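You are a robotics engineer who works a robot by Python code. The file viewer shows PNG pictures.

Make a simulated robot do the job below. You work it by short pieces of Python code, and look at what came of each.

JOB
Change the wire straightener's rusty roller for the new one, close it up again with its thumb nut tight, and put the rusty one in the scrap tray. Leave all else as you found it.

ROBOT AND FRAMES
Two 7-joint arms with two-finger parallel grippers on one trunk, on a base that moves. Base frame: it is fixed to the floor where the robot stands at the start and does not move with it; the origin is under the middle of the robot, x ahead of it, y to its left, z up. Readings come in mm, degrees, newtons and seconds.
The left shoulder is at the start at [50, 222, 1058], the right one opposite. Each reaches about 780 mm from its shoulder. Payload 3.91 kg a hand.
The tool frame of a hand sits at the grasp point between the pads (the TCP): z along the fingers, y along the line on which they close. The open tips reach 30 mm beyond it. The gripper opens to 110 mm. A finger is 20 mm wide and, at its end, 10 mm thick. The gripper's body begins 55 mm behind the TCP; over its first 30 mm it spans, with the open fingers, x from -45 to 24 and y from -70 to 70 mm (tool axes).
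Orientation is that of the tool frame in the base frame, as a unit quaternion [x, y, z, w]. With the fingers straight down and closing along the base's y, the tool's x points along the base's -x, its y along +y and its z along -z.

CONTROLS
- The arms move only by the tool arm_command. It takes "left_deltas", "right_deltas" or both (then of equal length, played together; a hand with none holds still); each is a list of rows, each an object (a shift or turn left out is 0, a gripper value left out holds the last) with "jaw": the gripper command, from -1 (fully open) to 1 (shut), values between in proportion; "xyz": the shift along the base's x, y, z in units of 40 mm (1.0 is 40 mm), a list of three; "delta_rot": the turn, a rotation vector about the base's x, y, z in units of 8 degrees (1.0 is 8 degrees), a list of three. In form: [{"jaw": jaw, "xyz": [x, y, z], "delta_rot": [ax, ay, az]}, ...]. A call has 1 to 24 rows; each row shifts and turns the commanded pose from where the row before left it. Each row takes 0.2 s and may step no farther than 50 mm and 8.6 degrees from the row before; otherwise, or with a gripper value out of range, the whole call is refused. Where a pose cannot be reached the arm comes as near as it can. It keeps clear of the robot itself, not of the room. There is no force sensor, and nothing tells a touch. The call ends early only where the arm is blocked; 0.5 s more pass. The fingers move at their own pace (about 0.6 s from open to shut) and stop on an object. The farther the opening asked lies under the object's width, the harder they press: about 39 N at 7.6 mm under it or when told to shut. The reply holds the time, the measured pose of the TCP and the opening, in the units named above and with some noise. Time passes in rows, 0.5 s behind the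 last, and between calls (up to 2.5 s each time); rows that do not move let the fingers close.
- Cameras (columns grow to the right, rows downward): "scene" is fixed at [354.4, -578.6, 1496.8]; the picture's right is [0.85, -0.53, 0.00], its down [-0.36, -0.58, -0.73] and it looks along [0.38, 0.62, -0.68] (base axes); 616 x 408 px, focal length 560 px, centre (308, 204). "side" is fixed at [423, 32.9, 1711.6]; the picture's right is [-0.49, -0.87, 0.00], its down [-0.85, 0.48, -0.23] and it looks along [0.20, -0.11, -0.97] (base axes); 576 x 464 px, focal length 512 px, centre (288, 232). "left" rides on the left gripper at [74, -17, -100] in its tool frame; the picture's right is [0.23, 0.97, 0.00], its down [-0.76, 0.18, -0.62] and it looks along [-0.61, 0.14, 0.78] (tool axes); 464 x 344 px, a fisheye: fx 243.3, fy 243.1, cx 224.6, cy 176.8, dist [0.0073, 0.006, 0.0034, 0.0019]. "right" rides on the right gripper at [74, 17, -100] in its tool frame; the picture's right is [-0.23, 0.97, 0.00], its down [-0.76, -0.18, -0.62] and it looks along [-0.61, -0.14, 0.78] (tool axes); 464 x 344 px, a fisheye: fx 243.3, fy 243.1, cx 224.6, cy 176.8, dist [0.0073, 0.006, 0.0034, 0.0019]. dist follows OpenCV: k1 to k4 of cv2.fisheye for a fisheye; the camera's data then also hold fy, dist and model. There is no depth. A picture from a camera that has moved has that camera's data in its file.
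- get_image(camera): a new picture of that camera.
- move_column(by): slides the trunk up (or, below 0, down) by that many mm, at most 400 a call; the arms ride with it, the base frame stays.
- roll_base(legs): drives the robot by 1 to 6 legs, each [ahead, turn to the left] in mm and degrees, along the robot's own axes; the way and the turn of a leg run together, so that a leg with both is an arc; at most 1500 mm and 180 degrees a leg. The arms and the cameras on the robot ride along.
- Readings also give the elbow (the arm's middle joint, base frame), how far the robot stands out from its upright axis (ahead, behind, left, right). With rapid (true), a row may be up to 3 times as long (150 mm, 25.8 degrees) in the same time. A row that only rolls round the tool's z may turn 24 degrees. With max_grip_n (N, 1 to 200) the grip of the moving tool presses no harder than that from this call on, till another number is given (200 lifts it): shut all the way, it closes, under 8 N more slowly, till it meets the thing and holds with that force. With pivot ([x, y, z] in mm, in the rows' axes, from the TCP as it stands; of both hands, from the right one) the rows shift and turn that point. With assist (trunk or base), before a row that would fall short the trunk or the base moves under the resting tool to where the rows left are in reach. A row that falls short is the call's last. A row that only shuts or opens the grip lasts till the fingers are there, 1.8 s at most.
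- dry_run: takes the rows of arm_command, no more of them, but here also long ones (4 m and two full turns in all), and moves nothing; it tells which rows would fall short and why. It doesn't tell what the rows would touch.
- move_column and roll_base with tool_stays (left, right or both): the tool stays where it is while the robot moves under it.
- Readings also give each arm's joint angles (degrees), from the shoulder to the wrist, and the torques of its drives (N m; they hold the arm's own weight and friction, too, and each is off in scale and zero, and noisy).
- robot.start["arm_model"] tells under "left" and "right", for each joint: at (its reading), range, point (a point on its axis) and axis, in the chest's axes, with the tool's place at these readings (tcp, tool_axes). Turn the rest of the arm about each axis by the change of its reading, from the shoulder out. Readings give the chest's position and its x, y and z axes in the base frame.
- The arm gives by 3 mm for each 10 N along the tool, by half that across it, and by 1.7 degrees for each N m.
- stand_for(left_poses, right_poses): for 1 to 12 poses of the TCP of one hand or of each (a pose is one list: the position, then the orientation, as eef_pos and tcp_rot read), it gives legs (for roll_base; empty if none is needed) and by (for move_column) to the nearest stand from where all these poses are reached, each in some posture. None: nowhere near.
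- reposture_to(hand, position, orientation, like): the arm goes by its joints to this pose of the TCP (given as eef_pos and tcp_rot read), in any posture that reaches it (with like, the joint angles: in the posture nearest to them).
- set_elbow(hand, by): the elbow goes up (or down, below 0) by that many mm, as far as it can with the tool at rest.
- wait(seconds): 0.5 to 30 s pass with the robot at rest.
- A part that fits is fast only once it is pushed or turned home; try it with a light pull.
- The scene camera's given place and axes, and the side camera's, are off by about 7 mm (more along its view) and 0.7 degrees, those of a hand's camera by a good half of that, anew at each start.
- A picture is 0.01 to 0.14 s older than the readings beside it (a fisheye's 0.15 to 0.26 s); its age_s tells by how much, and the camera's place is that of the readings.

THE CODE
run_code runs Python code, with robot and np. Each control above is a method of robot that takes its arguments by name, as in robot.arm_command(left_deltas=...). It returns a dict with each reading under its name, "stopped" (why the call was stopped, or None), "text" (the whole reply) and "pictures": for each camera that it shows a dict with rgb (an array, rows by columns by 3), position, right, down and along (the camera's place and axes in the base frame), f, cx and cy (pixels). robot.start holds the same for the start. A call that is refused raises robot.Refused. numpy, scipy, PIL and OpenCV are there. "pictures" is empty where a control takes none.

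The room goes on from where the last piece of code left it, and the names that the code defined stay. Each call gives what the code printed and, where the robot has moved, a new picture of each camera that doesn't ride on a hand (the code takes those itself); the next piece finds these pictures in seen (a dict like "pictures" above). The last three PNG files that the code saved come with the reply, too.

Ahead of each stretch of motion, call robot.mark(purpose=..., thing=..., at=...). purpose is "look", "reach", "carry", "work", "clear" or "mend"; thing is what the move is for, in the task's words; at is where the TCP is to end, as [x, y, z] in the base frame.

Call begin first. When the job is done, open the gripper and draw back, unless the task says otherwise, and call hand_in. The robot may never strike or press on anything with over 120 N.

Request:
begin()

```text
The code runs in /workdir/runs/start0.
time: 0.0
left_eef_pos: [391.2, 100.6, 1066.8]
left_tcp_rot: [0.0, 1.0, 0.001, 0.0]
left_finger_gap: 109.9
left_joint angles: [107.6, 29.5, -73.7, 98.4, -69.8, 111.5, -104.9]
left_joint torques: [10.79, 0.05, 4.78, -1.4, -0.01, -0.11, 0.03]
left_elbow: [301.4, 351.4, 1146.0]
right_eef_pos: [333.7, -227.1, 1069.8]
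right_tcp_rot: [0.0, 1.0, 0.0, 0.0]
right_finger_gap: 109.9
right_joint angles: [110.6, 55.8, -72.2, 115.2, -62.4, 115.2, -112.5]
right_joint torques: [8.25, -1.81, 4.78, -2.17, 0.0, 0.06, -0.01]
right_elbow: [220.5, -460.7, 1128.8]
trunk travel left (down, up): [-300.0, 182.0]
robot x, y, heading: [0.3, -1.6, -0.2]
stands out: [436.0, 293.0, 418.0, 525.0]
chest position: [1.3, -0.4, 1057.7]
chest axes: [[1.0, 0.0, 0.0], [0.0, 1.0, 0.0], [0.0, 0.0, 1.0]]
at 0 s; pictures: scene, side
```

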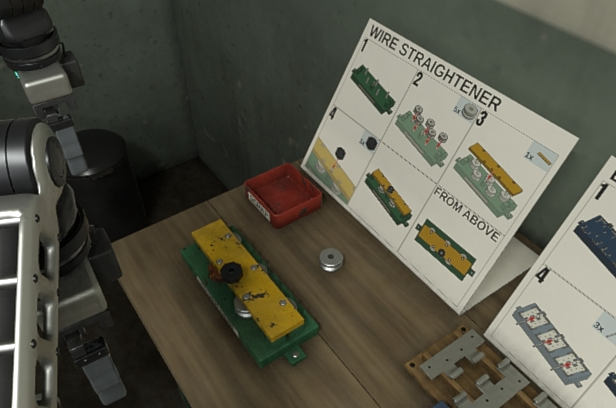

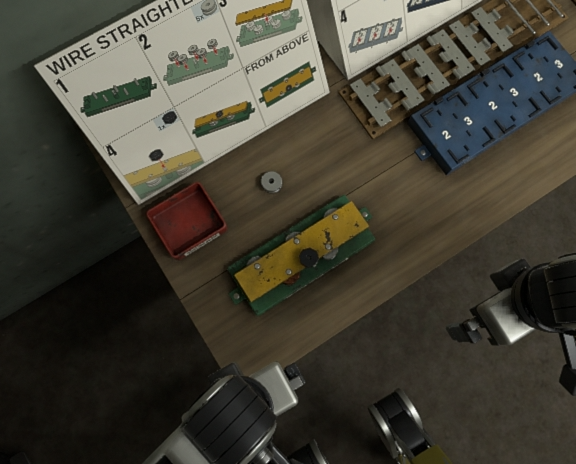

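```python
from PIL import Image
import cv2, json
print(robot.start.keys())
print(robot.start['text'] if 'text' in robot.start else '')
P={}
for c in ['scene','side','left','right']:
    r=robot.get_image(camera=c)
    p=r['pictures'][c]; P[c]=p
    print(c,{k:v for k,v in p.items() if k!='rgb'})
def up(p,box,s,name):
    im=Image.fromarray(p['rgb'] if isinstance(p,dict) else p).crop(box)
    im=im.resize((im.width*s,im.height*s),Image.BICUBIC); im.save(name); return im
up(P['scene'],(290,10,590,320),4,'a.png')
up(P['scene'],(160,150,380,380),5,'b.png')
up(P['side'],(130,150,400,330),5,'c.png')
print(robot.start['arm_model'])
```

```text
dict_keys(['stopped', 'text', 'time', 'left_eef_pos', 'left_tcp_rot', 'left_finger_gap', 'left_joint angles', 'left_joint torques', 'left_elbow', 'right_eef_pos', 'right_tcp_rot', 'right_finger_gap', 'right_joint angles', 'right_joint torques', 'right_elbow', 'trunk travel left (down, up)', 'robot x, y, heading', 'stands out', 'chest position', 'chest axes', 'pictures', 'arm_model'])
time: 0.0
left_eef_pos: [391.2, 100.6, 1066.8]
left_tcp_rot: [0.0, 1.0, 0.001, 0.0]
left_finger_gap: 109.9
left_joint angles: [107.6, 29.5, -73.7, 98.4, -69.8, 111.5, -104.9]
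left_joint torques: [10.79, 0.05, 4.78, -1.4, -0.01, -0.11, 0.03]
left_elbow: [301.4, 351.4, 1146.0]
right_eef_pos: [333.7, -227.1, 1069.8]
right_tcp_rot: [0.0, 1.0, 0.0, 0.0]
right_finger_gap: 109.9
right_joint angles: [110.6, 55.8, -72.2, 115.2, -62.4, 115.2, -112.5]
right_joint torques: [8.25, -1.81, 4.78, -2.17, 0.0, 0.06, -0.01]
right_elbow: [220.5, -460.7, 1128.8]
trunk travel left (down, up): [-300.0, 182.0]
robot x, y, heading: [0.3, -1.6, -0.2]
stands out: [436.0, 293.0, 418.0, 525.0]
chest position: [1.3, -0.4, 1057.7]
chest axes: [[1.0, 0.0, 0.0], [0.0, 1.0, 0.0], [0.0, 0.0, 1.0]]
scene {'position': array([ 354.4, -578.6, 1496.8]), 'right': array([ 0.8503, -0.5263,  0.    ]), 'down': array([-0.3602, -0.5821, -0.729 ]), 'along': array([ 0.3836,  0.6199, -0.6845]), 'f': 560.5, 'cx': 308.0, 'cy': 204.0, 'age_s': 0.087}
side {'position': array([ 423. ,   32.9, 1711.6]), 'right': array([-0.4885, -0.8726,  0.    ]), 'down': array([-0.8502,  0.4759, -0.2251]), 'along': array([ 0.1965, -0.11  , -0.9743]), 'f': 511.6, 'cx': 288.0, 'cy': 232.0, 'age_s': 0.084}
left {'position': array([ 317. ,   82.2, 1167.1]), 'right': array([-0.2282,  0.9736, -0.0015]), 'down': array([0.7621, 0.1796, 0.622 ]), 'along': array([ 0.6059,  0.1408, -0.7829]), 'f': 243.3, 'cx': 224.6, 'cy': 176.8, 'fy': 243.1, 'dist': array([0.0073, 0.006 , 0.0034, 0.0019]), 'model': 'fisheye', 'age_s': 0.17}
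right {'position': array([ 260.1, -210.2, 1167.5]), 'right': array([0.2279, 0.9737, 0.0015]), 'down': array([ 0.7613, -0.1793,  0.6231]), 'along': array([ 0.607 , -0.1408, -0.7822]), 'f': 243.3, 'cx': 224.6, 'cy': 176.8, 'fy': 243.1, 'dist': array([0.0073, 0.006 , 0.0034, 0.0019]), 'model': 'fisheye', 'age_s': 0.226}
{'left': {'at': [107.62, 29.46, -73.73, 98.38, -69.85, 111.5, -104.93], 'range': [[-66.0, 170.0], [-23.0, 147.0], [-147.0, 147.0], [2.0, 144.0], [-164.0, 164.0], [-115.0, 115.0], [-172.0, 172.0]], 'point': [[50.0, 157.8, 0.0], [50.0, 222.2, 0.0], [124.1, 266.1, 23.5], [304.3, 351.9, 86.6], [343.9, 276.4, 126.9], [391.0, 100.4, 198.8], [391.0, 100.4, 143.8]], 'axis': [[0.0, -1.0, 0.0], [-0.3027, 0.0, 0.9531], [-0.8299, -0.4918, -0.2636], [0.4219, -0.2439, -0.8732], [-0.2403, 0.8986, -0.3671], [0.9661, 0.2583, 0.0], [-0.0002, 0.0006, 1.0]], 'slides': [False, False, False, False, False, False, False], 'tcp': [391.0, 100.3, 8.8], 'tool_axes': [[-1.0, -0.0007, -0.0002], [-0.0007, 1.0, -0.0006], [0.0002, -0.0006, -1.0]]}, 'right': {'at': [110.62, 55.81, -72.2, 115.2, -62.43, 115.16, -112.45], 'range': [[-66.0, 170.0], [-23.0, 147.0], [-147.0, 147.0], [2.0, 144.0], [-164.0, 164.0], [-115.0, 115.0], [-172.0, 172.0]], 'point': [[50.0, -157.8, 0.0], [50.0, -222.2, 0.0], [97.0, -296.1, 17.7], [219.1, -457.7, 70.2], [265.8, -391.1, 117.8], [333.5, -227.3, 201.1], [333.5, -227.3, 146.1]], 'axis': [[0.0, -1.0, 0.0], [0.3522, 0.0, -0.9359], [0.5259, -0.8272, 0.1979], [-0.572, -0.1718, 0.802], [0.3457, 0.8363, 0.4257], [-0.9241, 0.3821, -0.0002], [0.0004, 0.0004, -1.0]], 'slides': [False, False, False, False, False, False, False], 'tcp': [333.6, -227.2, 11.1], 'tool_axes': [[-1.0, 0.0001, -0.0004], [0.0001, 1.0, 0.0004], [0.0004, 0.0004, -1.0]]}}
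at 0 s; pictures: a.png, b.png, c.png
```

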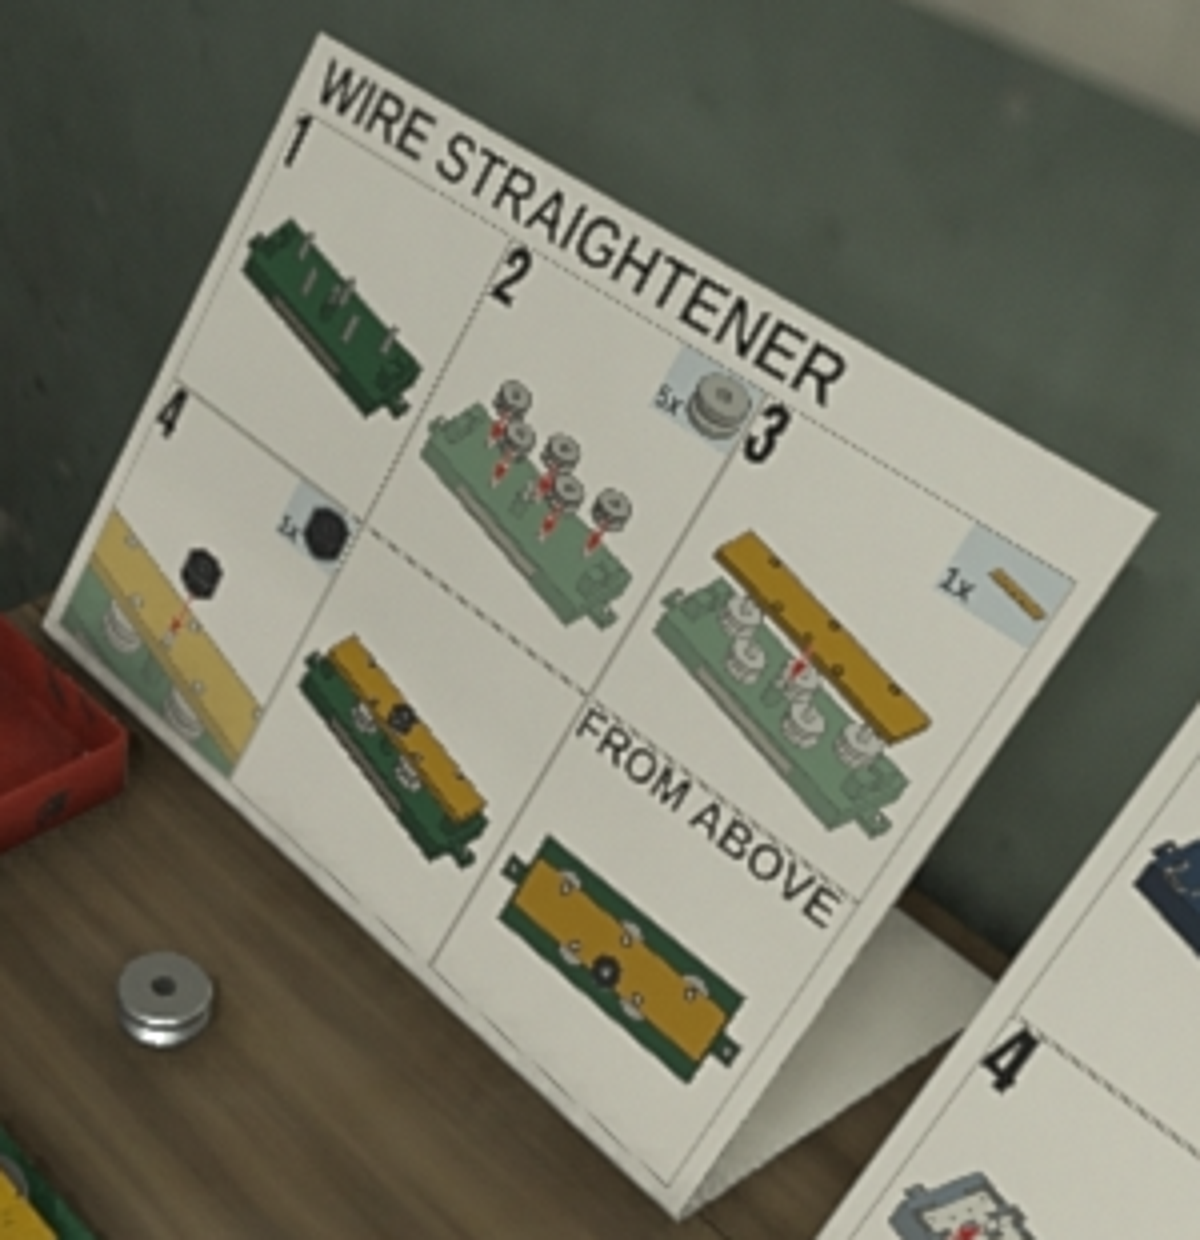

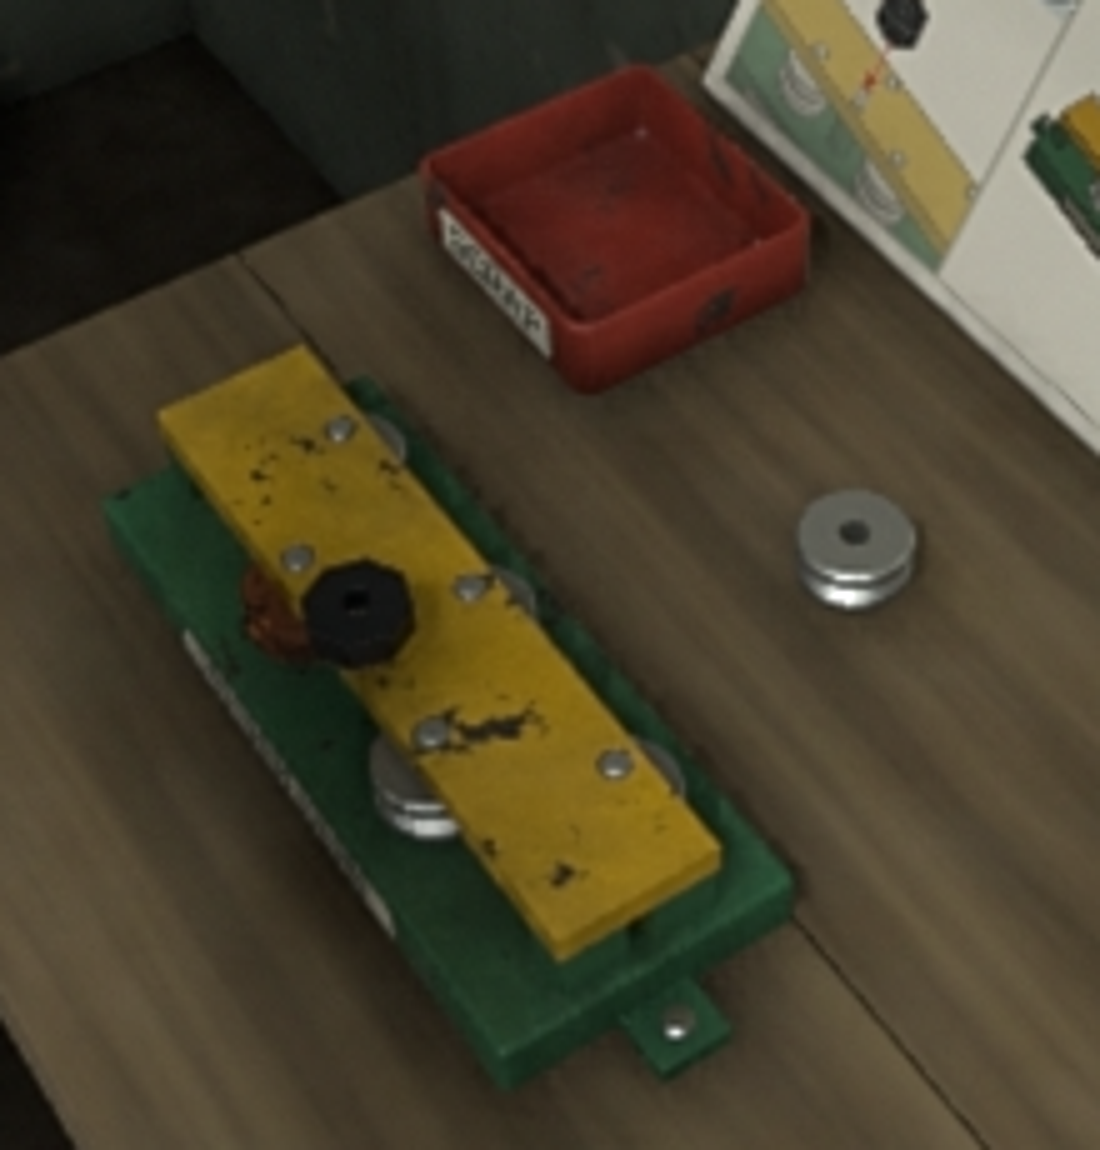

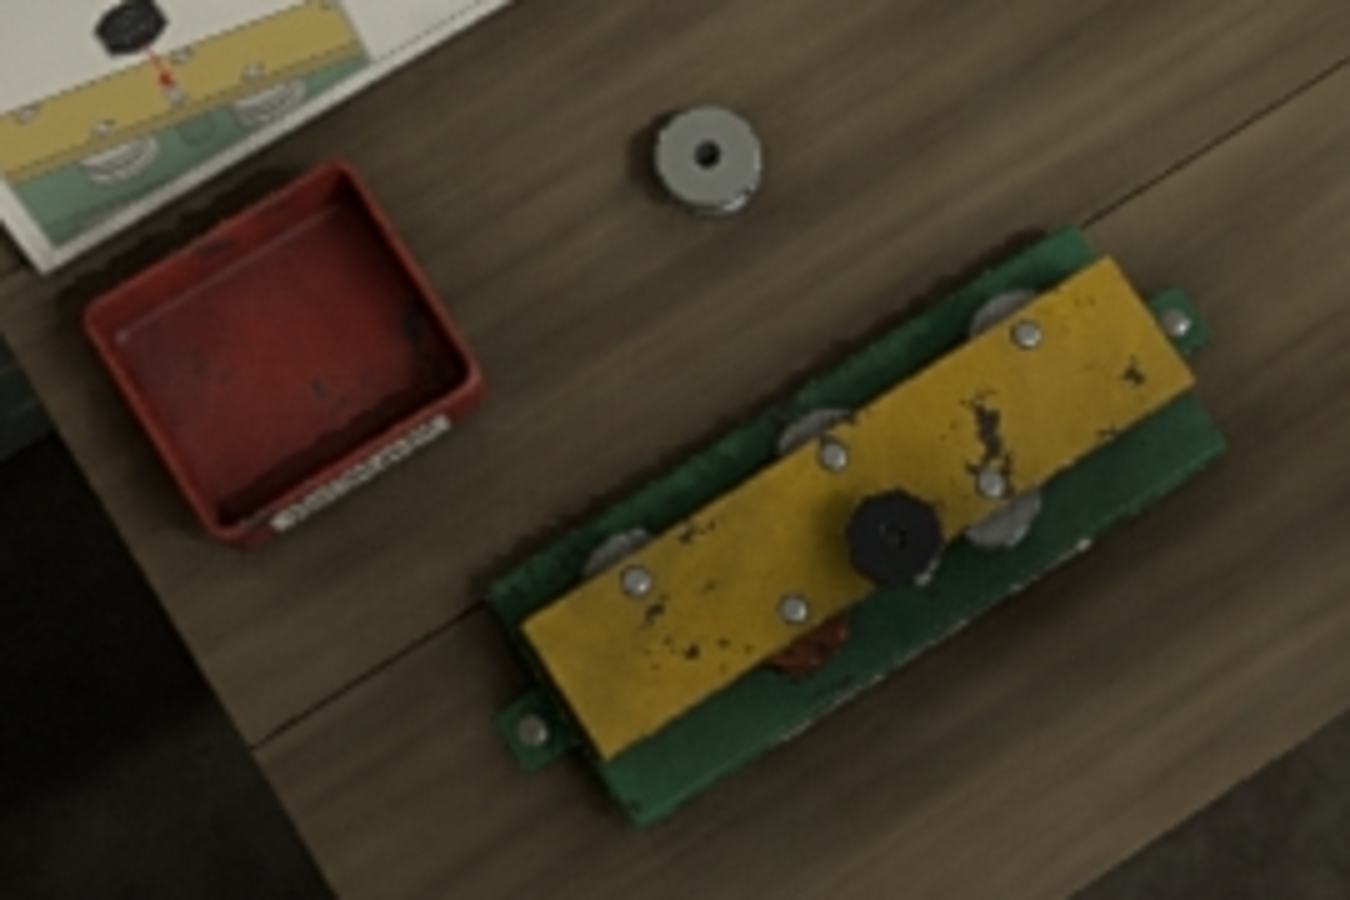

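```python
up(P['left'],(0,0,464,344),3,'a.png')
up(P['right'],(0,0,464,344),3,'b.png')
up(P['side'],(20,0,350,220),4,'c.png')
def ray(p,u,v):
    x=(u-p['cx'])/p['f']; y=(v-p['cy'])/p.get('fy',p['f'])
    if 'dist' in p:
        td=np.hypot(x,y); k=p['dist']; t=td
        for i in range(10):
            t=td/(1+k[0]*t**2+k[1]*t**4+k[2]*t**6+k[3]*t**8)
        s=np.tan(t)/max(td,1e-9); x*=s; y*=s
    d=np.array(p['along'])+x*np.array(p['right'])+y*np.array(p['down'])
    return np.array(p['position'],float),d/np.linalg.norm(d)
def proj(p,X):
    X=np.array(X,float); d=X-p['position']
    x=d@p['right']; y=d@p['down']; z=d@p['along']
    x=x/z;y=y/z
    if 'dist' in p:
        r=np.hypot(x,y); t=np.arctan(r); k=p['dist']
        td=t*(1+k[0]*t**2+k[1]*t**4+k[2]*t**6+k[3]*t**8)
        s=td/np.maximum(r,1e-9); x=x*s;y=y*s
    return np.stack([p['cx']+p['f']*x,p['cy']+p.get('fy',p['f'])*y],-1)
def tri(rs):
    A=np.zeros((3,3));b=np.zeros(3)
    for o,d in rs:
        M=np.eye(3)-np.outer(d,d);A+=M;b+=M@o
    X=np.linalg.solve(A,b)
    return X,[np.linalg.norm(np.cross(X-o,d)) for o,d in rs]
def onz(p,u,v,z):
    o,d=ray(p,u,v); return o+d*(z-o[2])/d[2]
np.set_printoptions(precision=1,suppress=True)
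sc=lambda u,v:(160+u/5-.5,150+v/5-.5)
sd=lambda u,v:(130+u/5-.5,150+v/5-.5)
F={'pinFL':((340,430),(636,581)),'pinFM':((470,589),(832,455)),'pinFR':((614,765),(1027,334)),'pinNL':((297,559),(792,609)),'pinNR':((431,733),(990,482)),
'nut':((357,600),(893,537)),'new':((853,532),(707,154)),'screwR':((677,1022),(1177,322)),'cFL':((303,346),(523,624)),'cNL':((159,413),(607,759)),'cFR':((720,850),(1108,256)),'cNR':((560,945),(1194,381)),
'bNR':((503,1055),(1226,440)),'bNL':((103,500),(640,818)),'trayFL':((640,66),(85,318)),'trayFR':((808,212),(340,161)),'trayNR':((580,330),(482,380)),'trayNL':((420,165),(222,540))}
for k,(a,b) in F.items():
    print(k,*tri([ray(P['scene'],*sc(*a)),ray(P['side'],*sd(*b))]))
```

```text
pinFL [570.1  11.1 851.3] [np.float64(1.058671844499329), np.float64(1.0586718444996028)]
pinFM [575.3 -68.5 850.6] [np.float64(1.5784226908076195), np.float64(1.5784226908075552)]
pinFR [ 579.4 -148.6  851.7] [np.float64(1.636680170190974), np.float64(1.636680170191082)]
pinNL [535.7 -30.5 850.8] [np.float64(1.2275989352061436), np.float64(1.2275989352061851)]
pinNR [ 540.5 -111.1  851.4] [np.float64(1.5722043677233128), np.float64(1.5722043677236688)]
nut [538.2 -70.4 870.1] [np.float64(0.9294207513790892), np.float64(0.9294207513792306)]
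new [701.6 -87.6 819.6] [np.float64(1.4478634774863093), np.float64(1.447863477486463)]
screwR [ 564.3 -207.2  811.2] [np.float64(1.4069195132970265), np.float64(1.4069195132971242)]
cFL [576.   51.5 851.7] [np.float64(0.8287156189905016), np.float64(0.8287156189903211)]
cNL [523.   48.1 851.6] [np.float64(0.07320223372397928), np.float64(0.07320223372394603)]
cFR [ 590.4 -188.   850.1] [np.float64(1.4964331859325861), np.float64(1.496433185932614)]
cNR [ 537.6 -191.2  849.6] [np.float64(1.0518721497961272), np.float64(1.051872149796146)]
bNR [ 516.3 -197.   821.9] [np.float64(1.9884849854041027), np.float64(1.9884849854040685)]
bNL [501.2  48.5 823.5] [np.float64(1.6637924292815256), np.float64(1.6637924292817814)]
trayFL [751.8 136.1 835.9] [np.float64(0.2515210514734163), np.float64(0.2515210514734183)]
trayFR [758.5  30.7 839.8] [np.float64(0.06790766117630377), np.float64(0.0679076611763802)]
trayNR [662.9  23.8 836.9] [np.float64(0.10756286836920448), np.float64(0.10756286836925778)]
trayNL [656.5 129.3 835.6] [np.float64(0.3523706111333617), np.float64(0.3523706111333423)]
at 0 s; pictures: a.png, b.png, c.png
```

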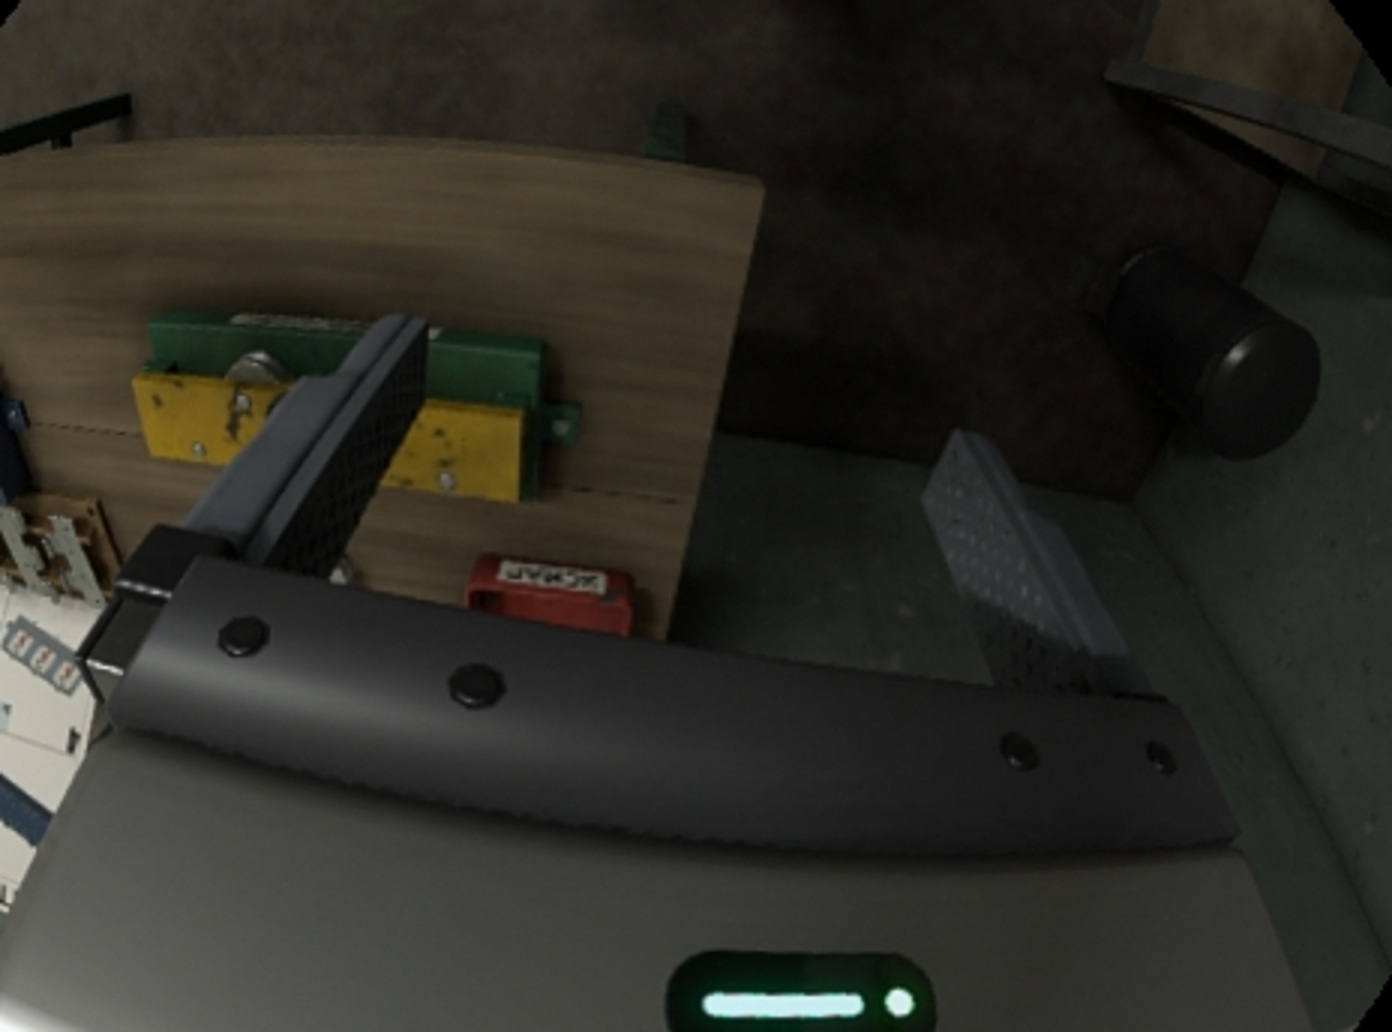

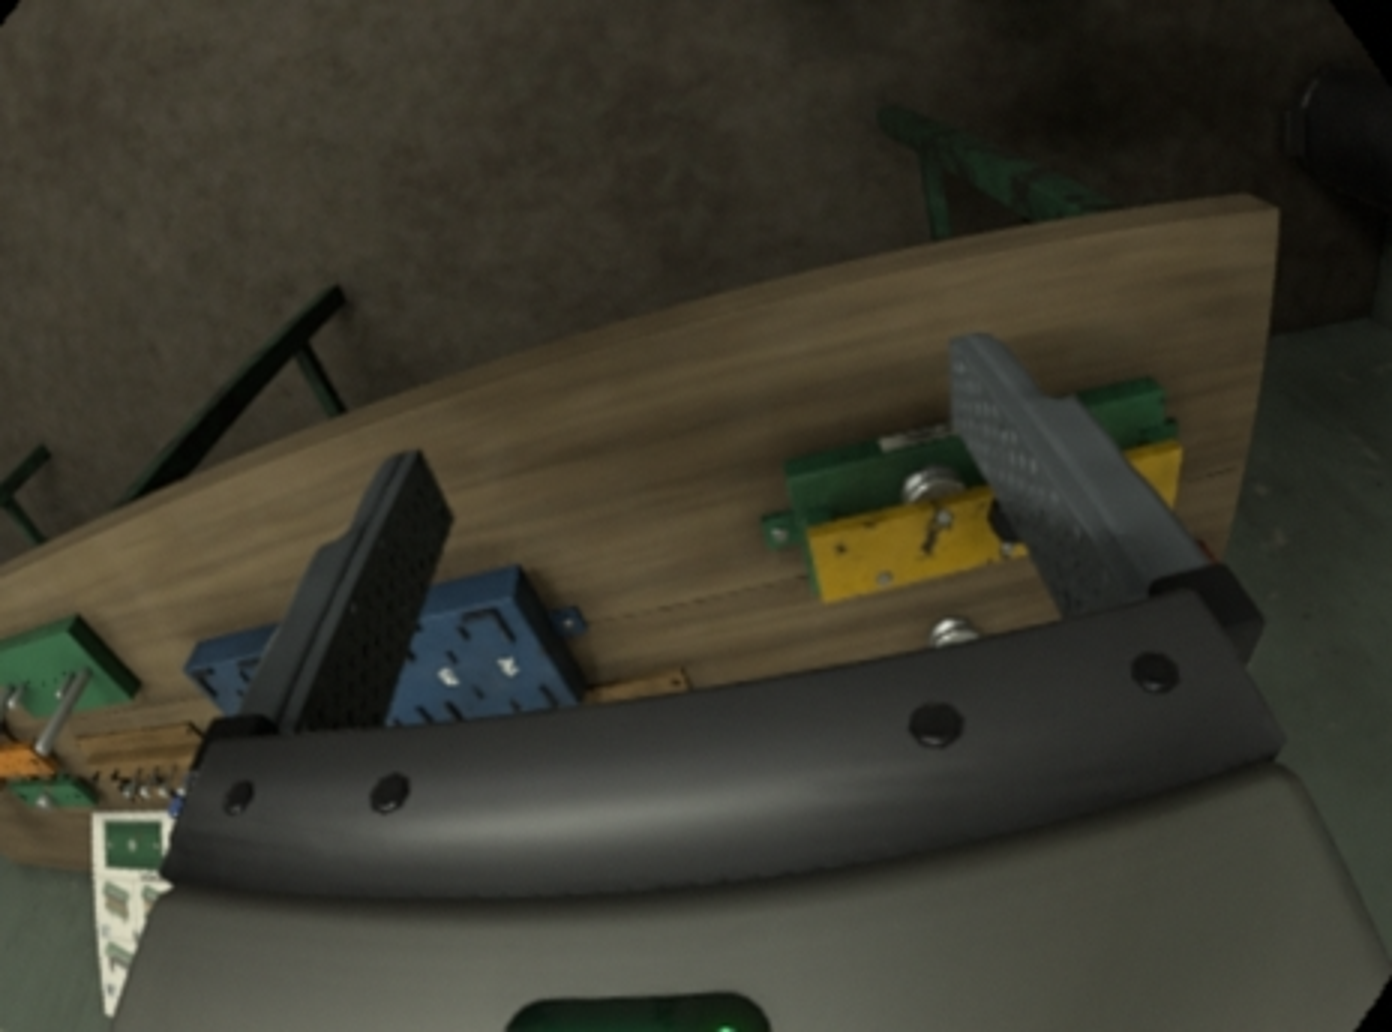

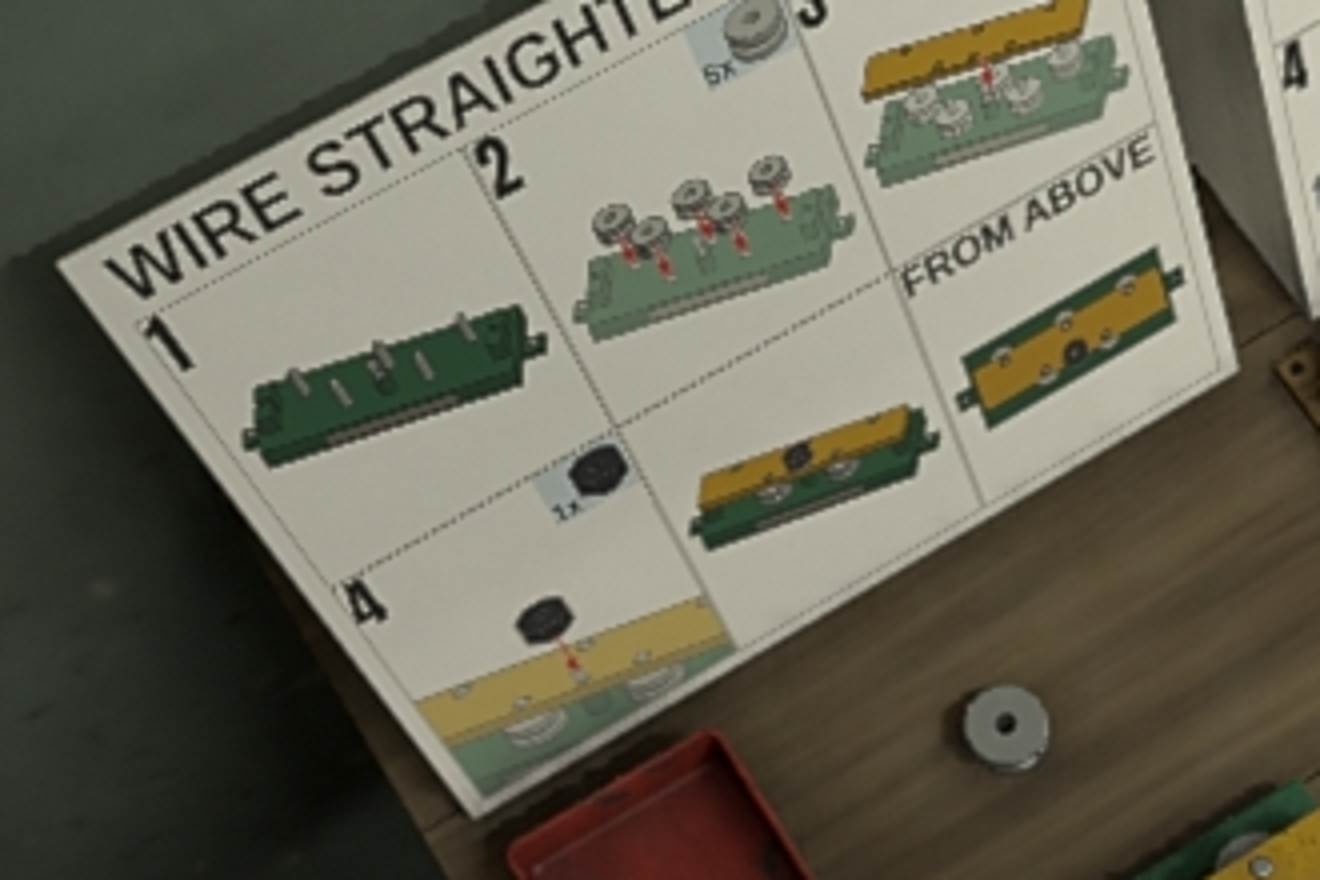

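```python
from scipy.spatial.transform import Rotation as Rot
def avg(c,n=6):
    ps=[];rs=[]
    for i in range(n):
        r=robot.get_image(camera=c); ps.append(r['pictures'][c]); rs.append(r)
    p=dict(ps[-1]); p['rgbf']=np.mean([q['rgb'].astype(float) for q in ps],0); p['rgb']=p['rgbf'].round().astype(np.uint8)
    for k in ['position','right','down','along']: p[k]=np.mean([q[k] for q in ps],0)
    p['all']=ps; p['rs']=[{k:v for k,v in r.items() if k!='pictures'} for r in rs]
    return p
A0={c:avg(c) for c in ['scene','side','left','right']}
print(A0['left']['rs'][0])
print(np.array([q['position'] for q in A0['left']['all']]))
def gam(a,g=0.55): return (255*(np.clip(a,0,255)/255.)**g).astype(np.uint8)
up(gam(A0['side']['rgbf'],0.45),(0,200,576,464),2,'a.png')
l=lambda u,v:(u/3-.5+1/6,v/3-.5+1/6)
print('corner',*tri([ray(P['left'],*l(765,187)),ray(P['right'],*l(1278,210)),]))
print('foot',*tri([ray(P['left'],*l(668,105)),ray(P['right'],*l(885,115)),]))
print('foot z0',onz(P['left'],*l(668,105),0),onz(P['right'],*l(885,115),0))
print('foot2',onz(P['left'],*l(128,105),0),onz(P['right'],*l(340,295),0))
for u,v in [(344,330),(576,177),(450,260)]: print(onz(P['side'],u,v,803))
def Q(yaw): return (Rot.from_euler('z',yaw,degrees=True)*Rot.from_quat([0,1,0,0])).as_quat().tolist()
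R_=[[538,-70,885]+Q(0),[702,-88,836]+Q(0),[536,-30,856]+Q(0),[700,70,850]+Q(0)]
L_=[[556,-69,872]+Q(-86.5),[556,-69,920]+Q(-86.5)]
print(robot.stand_for(left_poses=L_,right_poses=R_))
print(robot.stand_for(right_poses=R_[:3],left_poses=L_))
```

```text
{'stopped': None, 'text': 'taken', 'taken': ''}
[[ 317.    82.2 1167.1]
 [ 317.    82.2 1167.1]
 [ 317.    82.2 1167.1]
 [ 317.    82.2 1167.1]
 [ 317.    82.2 1167.1]
 [ 317.    82.2 1167.1]]
corner [382.8 141.7 796.8] [np.float64(3.7740444855454838), np.float64(3.774044485545573)]
foot [430.9  92.2 -19.9] [np.float64(8.692386312385375), np.float64(8.692386312385572)]
foot z0 [420.7  94.1   0. ] [436.4  85.2   0. ]
foot2 [ 507.9 -862.1    0. ] [ 508.9 -875.3    0. ]
[405.3 -69.2 803. ]
[ 435.3 -591.   803. ]
[ 418.7 -298.9  803. ]
{'stopped': None, 'text': 'legs: [[0.0, -45.0], [212.1, 0.0], [0.0, 75.0]]\nby: 0.0', 'legs': [[0.0, -45.0], [212.1, 0.0], [0.0, 75.0]], 'by': 0.0, 'pictures': {}}
{'stopped': None, 'text': 'legs: [[0.0, -26.6], [167.7, 0.0], [0.0, 41.6]]\nby: 0.0', 'legs': [[0.0, -26.6], [167.7, 0.0], [0.0, 41.6]], 'by': 0.0, 'pictures': {}}
at 0 s; pictures: scene, side, a.png
```

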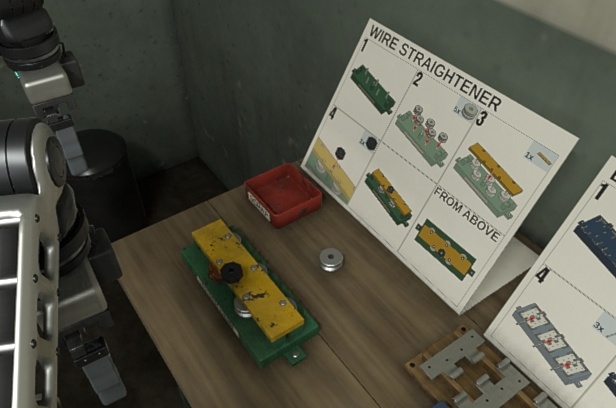

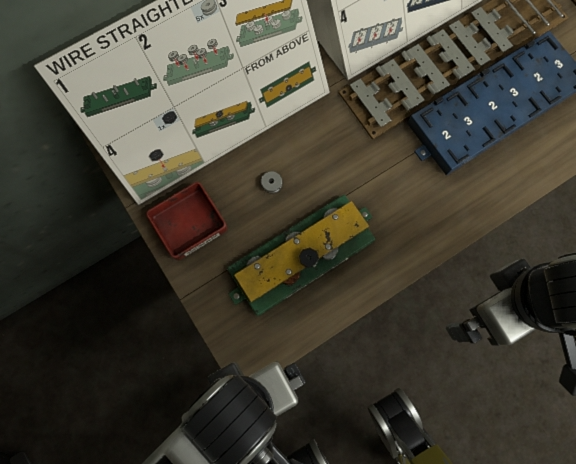

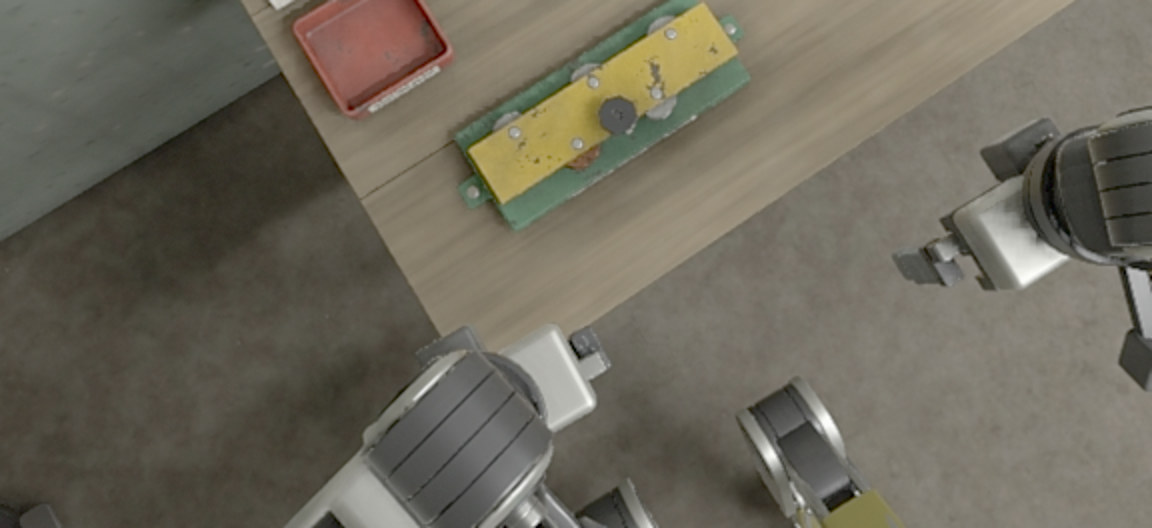

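```python
for z in [0,50,100,150]:
    print(z,onz(P['side'],398,388,z),onz(P['side'],372,405,z),onz(P['side'],314,440,z))
AM=robot.start['arm_model']
def fk(h,q,chest=(0,0,1057.7)):
    m=AM[h]; R=np.eye(3); t=np.zeros(3); pts=[]
    for i in range(7):
        a=np.array(m['axis'][i]); p=np.array(m['point'][i])
        pts.append(R@p+t)
        Ri=Rot.from_rotvec(a/np.linalg.norm(a)*np.radians(q[i]-m['at'][i])).as_matrix()
        t=t+R@(p-Ri@p); R=R@Ri
    return R@np.array(m['tcp'])+t+chest, R@np.array(m['tool_axes']).T, np.array(pts)+chest
from scipy.optimize import least_squares
def ik(h,pos,Rm,q0,chest=(0,0,1057.7),w=0.02):
    rg=np.array(AM[h]['range']); q0=np.clip(q0,rg[:,0]+.6,rg[:,1]-.6)
    def f(q):
        p,R,_=fk(h,q,chest)
        return np.r_[p-pos,np.degrees(Rot.from_matrix(R@Rm.T).as_rotvec())*3,w*(q-q0)]
    s=least_squares(f,q0,bounds=(rg[:,0]+.5,rg[:,1]-.5))
    return s.x,np.linalg.norm(s.fun[:6])
def RM(yaw): return Rot.from_quat(Q(yaw)).as_matrix()
p,R,pts=fk('right',AM['right']['at']); print(np.linalg.norm(pts[3]-pts[1]),np.linalg.norm(pts[5]-pts[3]))
for bx in [100,130,160]:
  for h,tg in [('right',R_),('left',R_),('left',L_),('right',L_)]:
    for t in tg:
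        q,e=ik(h,np.array(t[:3]),Rot.from_quat(t[3:]).as_matrix(),np.array(AM[h]['at']),chest=(bx,0,1057.7))
        print(bx,h,t[:3],q,round(e,1))
```

```text
0 [ 147.6 -217.4    0. ] [ 144.  -117.6    0. ] [143.6  95.8   0. ]
50 [ 155.7 -210.1   50. ] [ 152.2 -113.2   50. ] [151.8  93.9  50. ]
100 [ 163.7 -202.8  100. ] [ 160.3 -108.8  100. ] [159.9  92.1 100. ]
150 [ 171.8 -195.4  150. ] [ 168.5 -104.4  150. ] [168.1  90.2 150. ]
298.3003519944286 288.6283596599613
100 right [538, -70, 885] [  91.2   26.2  -88.3   97.3  -88.7   92.1 -108.9] 0.0
100 right [702, -88, 836] [  87.9    4.2  -93.7   36.3  -88.1   86.  -147.8] 0.1
100 right [536, -30, 856] [  88.6   19.2  -90.4   93.2  -91.4   89.2 -106. ] 0.0
100 right [700, 70, 850] [  88.   -22.5  -90.3   10.9  -91.2   82.3 -146.5] 24.4
100 left [538, -70, 885] [  91.7    0.4  -88.9   76.   -88.6   91.5 -104.3] 0.0
100 left [702, -88, 836] [  86.4  -22.5  -90.2   13.4  -92.5   79.2 -144. ] 32.2
100 left [536, -30, 856] [  88.3    8.2  -90.1   84.2  -91.6   89.5 -103.9] 0.0
100 left [700, 70, 850] [  88.6    1.6  -91.4   34.7  -89.6   88.  -146.9] 0.0
100 left [556, -69, 872] [  98.9    2.2 -100.6   86.   -90.    78.5 -171.5] 48.8
100 left [556, -69, 920] [  98.7    2.9  -91.4   85.2  -90.    87.5 -171.5] 51.9
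100 right [556, -69, 872] [ 90.1  24.6 -89.4  92.5 -89.8  90.7 -25.7] 0.0
100 right [556, -69, 920] [ 96.7  24.3 -89.1  91.6 -83.8  93.5 -26. ] 0.0
130 right [538, -70, 885] [  90.9   28.2  -87.8  104.7  -88.6   92.3 -103.4] 0.0
130 right [702, -88, 836] [  87.9   12.1  -92.9   54.   -89.7   86.1 -138. ] 0.0
130 right [536, -30, 856] [  88.2   20.9  -90.1  100.7  -91.8   89.6 -100.3] 0.0
130 right [700, 70, 850] [  88.1  -22.5  -90.7   13.8  -90.6   86.6 -143.7] 7.1
130 left [538, -70, 885] [ 91.5   1.9 -88.5  83.9 -88.6  91.7 -98. ] 0.0
130 left [702, -88, 836] [  86.4  -22.5  -90.2   16.3  -92.3   83.4 -141.1] 15.3
130 left [536, -30, 856] [ 88.    9.7 -89.8  91.8 -92.   89.9 -97.9] 0.0
130 left [700, 70, 850] [  88.4    9.7  -90.8   52.9  -90.6   88.2 -136.7] 0.0
130 left [556, -69, 872] [  96.7    2.8  -97.1   89.3  -90.    82.4 -171.5] 36.2
130 left [556, -69, 920] [  96.1    3.1  -87.6   88.4  -90.    91.8 -171.5] 38.5
130 right [556, -69, 872] [ 89.7  26.9 -88.8 100.3 -90.1  91.1 -20.1] 0.0
130 right [556, -69, 920] [ 96.9  26.7 -88.8  99.4 -83.2  93.2 -20.5] 0.0
160 right [538, -70, 885] [ 90.6  29.7 -87.3 111.7 -88.4  92.6 -97.9] 0.0
160 right [702, -88, 836] [  87.6   17.6  -92.3   66.8  -90.9   86.3 -130.7] 0.0
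160 right [536, -30, 856] [ 87.7  22.1 -89.8 107.5 -92.2  90.  -94.6] 0.0
160 right [700, 70, 850] [  89.4  -13.7  -94.3   34.9  -86.9   87.1 -131.5] 0.1
160 left [538, -70, 885] [ 91.4   2.8 -88.3  90.8 -88.6  91.8 -92. ] 0.0
160 left [702, -88, 836] [  87.   -21.3  -93.1   22.3  -89.2   86.6 -136.4] 0.1
160 left [536, -30, 856] [ 87.6  10.6 -89.7  98.6 -92.3  90.2 -92. ] 0.0
160 left [700, 70, 850] [  88.1   15.1  -90.3   65.8  -91.4   88.5 -129.2] 0.0
160 left [556, -69, 872] [  94.3    3.2  -93.9   92.6  -90.    85.9 -171.5] 23.3
160 left [556, -69, 920] [  93.4    3.   -84.1   91.6  -90.    95.6 -171.5] 24.8
160 right [556, -69, 872] [ 89.3  28.7 -88.3 107.5 -90.2  91.4 -14.6] 0.0
160 right [556, -69, 920] [ 97.4  28.5 -88.6 106.6 -82.4  92.9 -15.1] 0.0
at 0 s; pictures: none, as the robot has not moved
```

```python
print(np.abs(A0['side']['all'][0]['rgb'].astype(float)-A0['side']['all'][1]['rgb']).mean())
robot.mark(purpose="reach",thing="thumb nut",at=[538,-70,885])
r=robot.roll_base(legs=[[170,0]])
print(r['text'])
LAST=r
```

```text
0.8019735791826309
time: 5.8
left_eef_pos: [529.8, 100.3, 1066.8]
left_tcp_rot: [0.0, 1.0, 0.001, 0.0]
left_finger_gap: 109.9
left_joint angles: [107.6, 29.5, -73.7, 98.4, -69.8, 111.5, -104.9]
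left_joint torques: [11.46, -0.38, 4.37, -1.78, 0.0, -0.12, 0.05]
left_elbow: [444.5, 348.7, 1146.3]
right_eef_pos: [472.3, -227.6, 1069.3]
right_tcp_rot: [0.001, 1.0, 0.0, 0.0]
right_finger_gap: 109.9
right_joint angles: [110.6, 55.8, -72.2, 115.2, -62.4, 115.2, -112.5]
right_joint torques: [8.26, -1.58, 4.63, -2.26, 0.02, 0.07, -0.03]
right_elbow: [357.2, -456.7, 1127.3]
trunk travel left (down, up): [-300.0, 182.0]
robot x, y, heading: [140.4, -1.6, -0.2]
stands out: [436.0, 293.0, 418.0, 525.0]
chest position: [139.4, -1.6, 1057.9]
chest axes: [[1.0, -0.0016, 0.0], [0.0016, 1.0, 0.0], [0.0, 0.0, 1.0]]
stopped in leg 1: the robot was blocked (the scanner: something stands in the base's way); the commanded pose is now the measured one
at 6 s; pictures: scene, side
```

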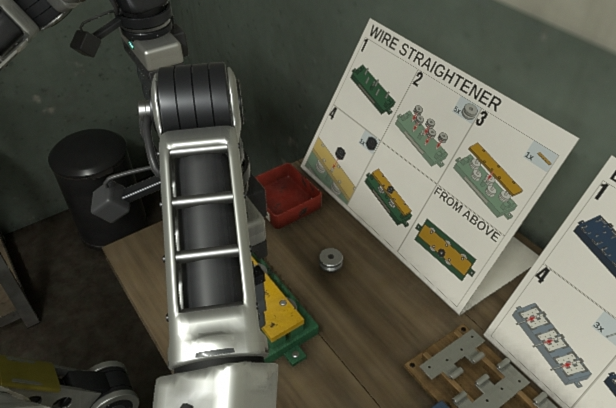

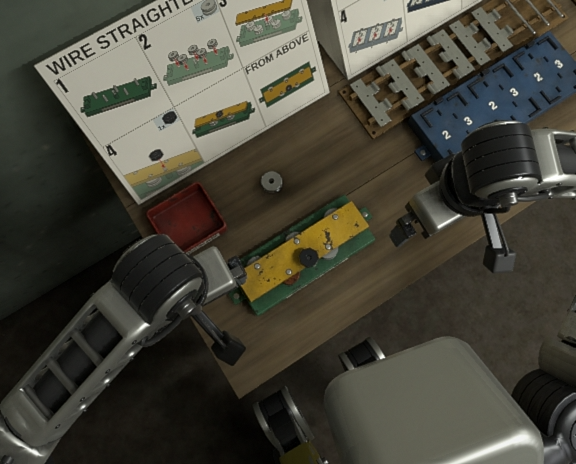

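```python
A1={c:avg(c,4) for c in ['scene','side','left','right']}
up(gam(A1['left']['rgbf'],.7),(0,0,464,344),3,'a.png')
up(gam(A1['right']['rgbf'],.7),(0,0,464,344),3,'b.png')
CMD={h:dict(p=np.array(LAST[h+'_eef_pos'],float),R=Rot.from_quat(LAST[h+'_tcp_rot']),yaw=0.0) for h in ['left','right']}
def jaw(g): return float(np.clip(1-2*g/110.,-1,1))
def mkrows(p0,p1,dyaw=0,n=None,gap=None,rot=None,ease=False):
    d=np.array(p1,float)-p0
    rv=np.array([0,0,dyaw],float) if rot is None else np.array(rot,float)
    if n is None: n=max(1,int(np.ceil(max(np.linalg.norm(d)/40,np.linalg.norm(rv)/8.5))))
    s=np.linspace(0,1,n+1)
    if ease: s=1-(1-s)**1.8
    rows=[]
    for f in np.diff(s):
        r={'xyz':(d*f/40).tolist(),'delta_rot':(rv*f/8).tolist()}
        if gap is not None: r['jaw']=jaw(gap)
        rows.append(r)
    return rows
pr=CMD['right']['p']; pl=CMD['left']['p']
rows=mkrows(pr,[538,-70,990],-93.5,2)+mkrows(np.array([538,-70,990.]),[538,-70,920],-156.5,2)+mkrows(np.array([538,-70,920.]),[538,-70,885],0,1)+mkrows(np.zeros(3),np.zeros(3),315,4)
print(robot.dry_run(right_deltas=rows)['text'])
print(robot.dry_run(left_deltas=mkrows(pl,[500,220,985],93.5,11))['text'])
print(robot.dry_run(right_deltas=mkrows(pr,[702,-88,836],0,2))['text'])
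print(robot.dry_run(right_deltas=mkrows(pr,[700,75,840],0,2))['text'])
```

```text
every row is in reach
every row is in reach
every row is in reach
right hand would fall short: row 2 (row 2: joint 2 at its end (1 is at the shoulder); short by 6.0 mm and 0.0 degrees; no clear posture reaches the last pose from here; it does with the base 100.0 mm ahead and 0.0 to the left; it does with the tool turned by [11.0, -11.0, 0.0] degrees about the base axes; with assist the robot looks for a place from which the rows are in reach)
at 6 s; pictures: scene, side, a.png, b.png
```

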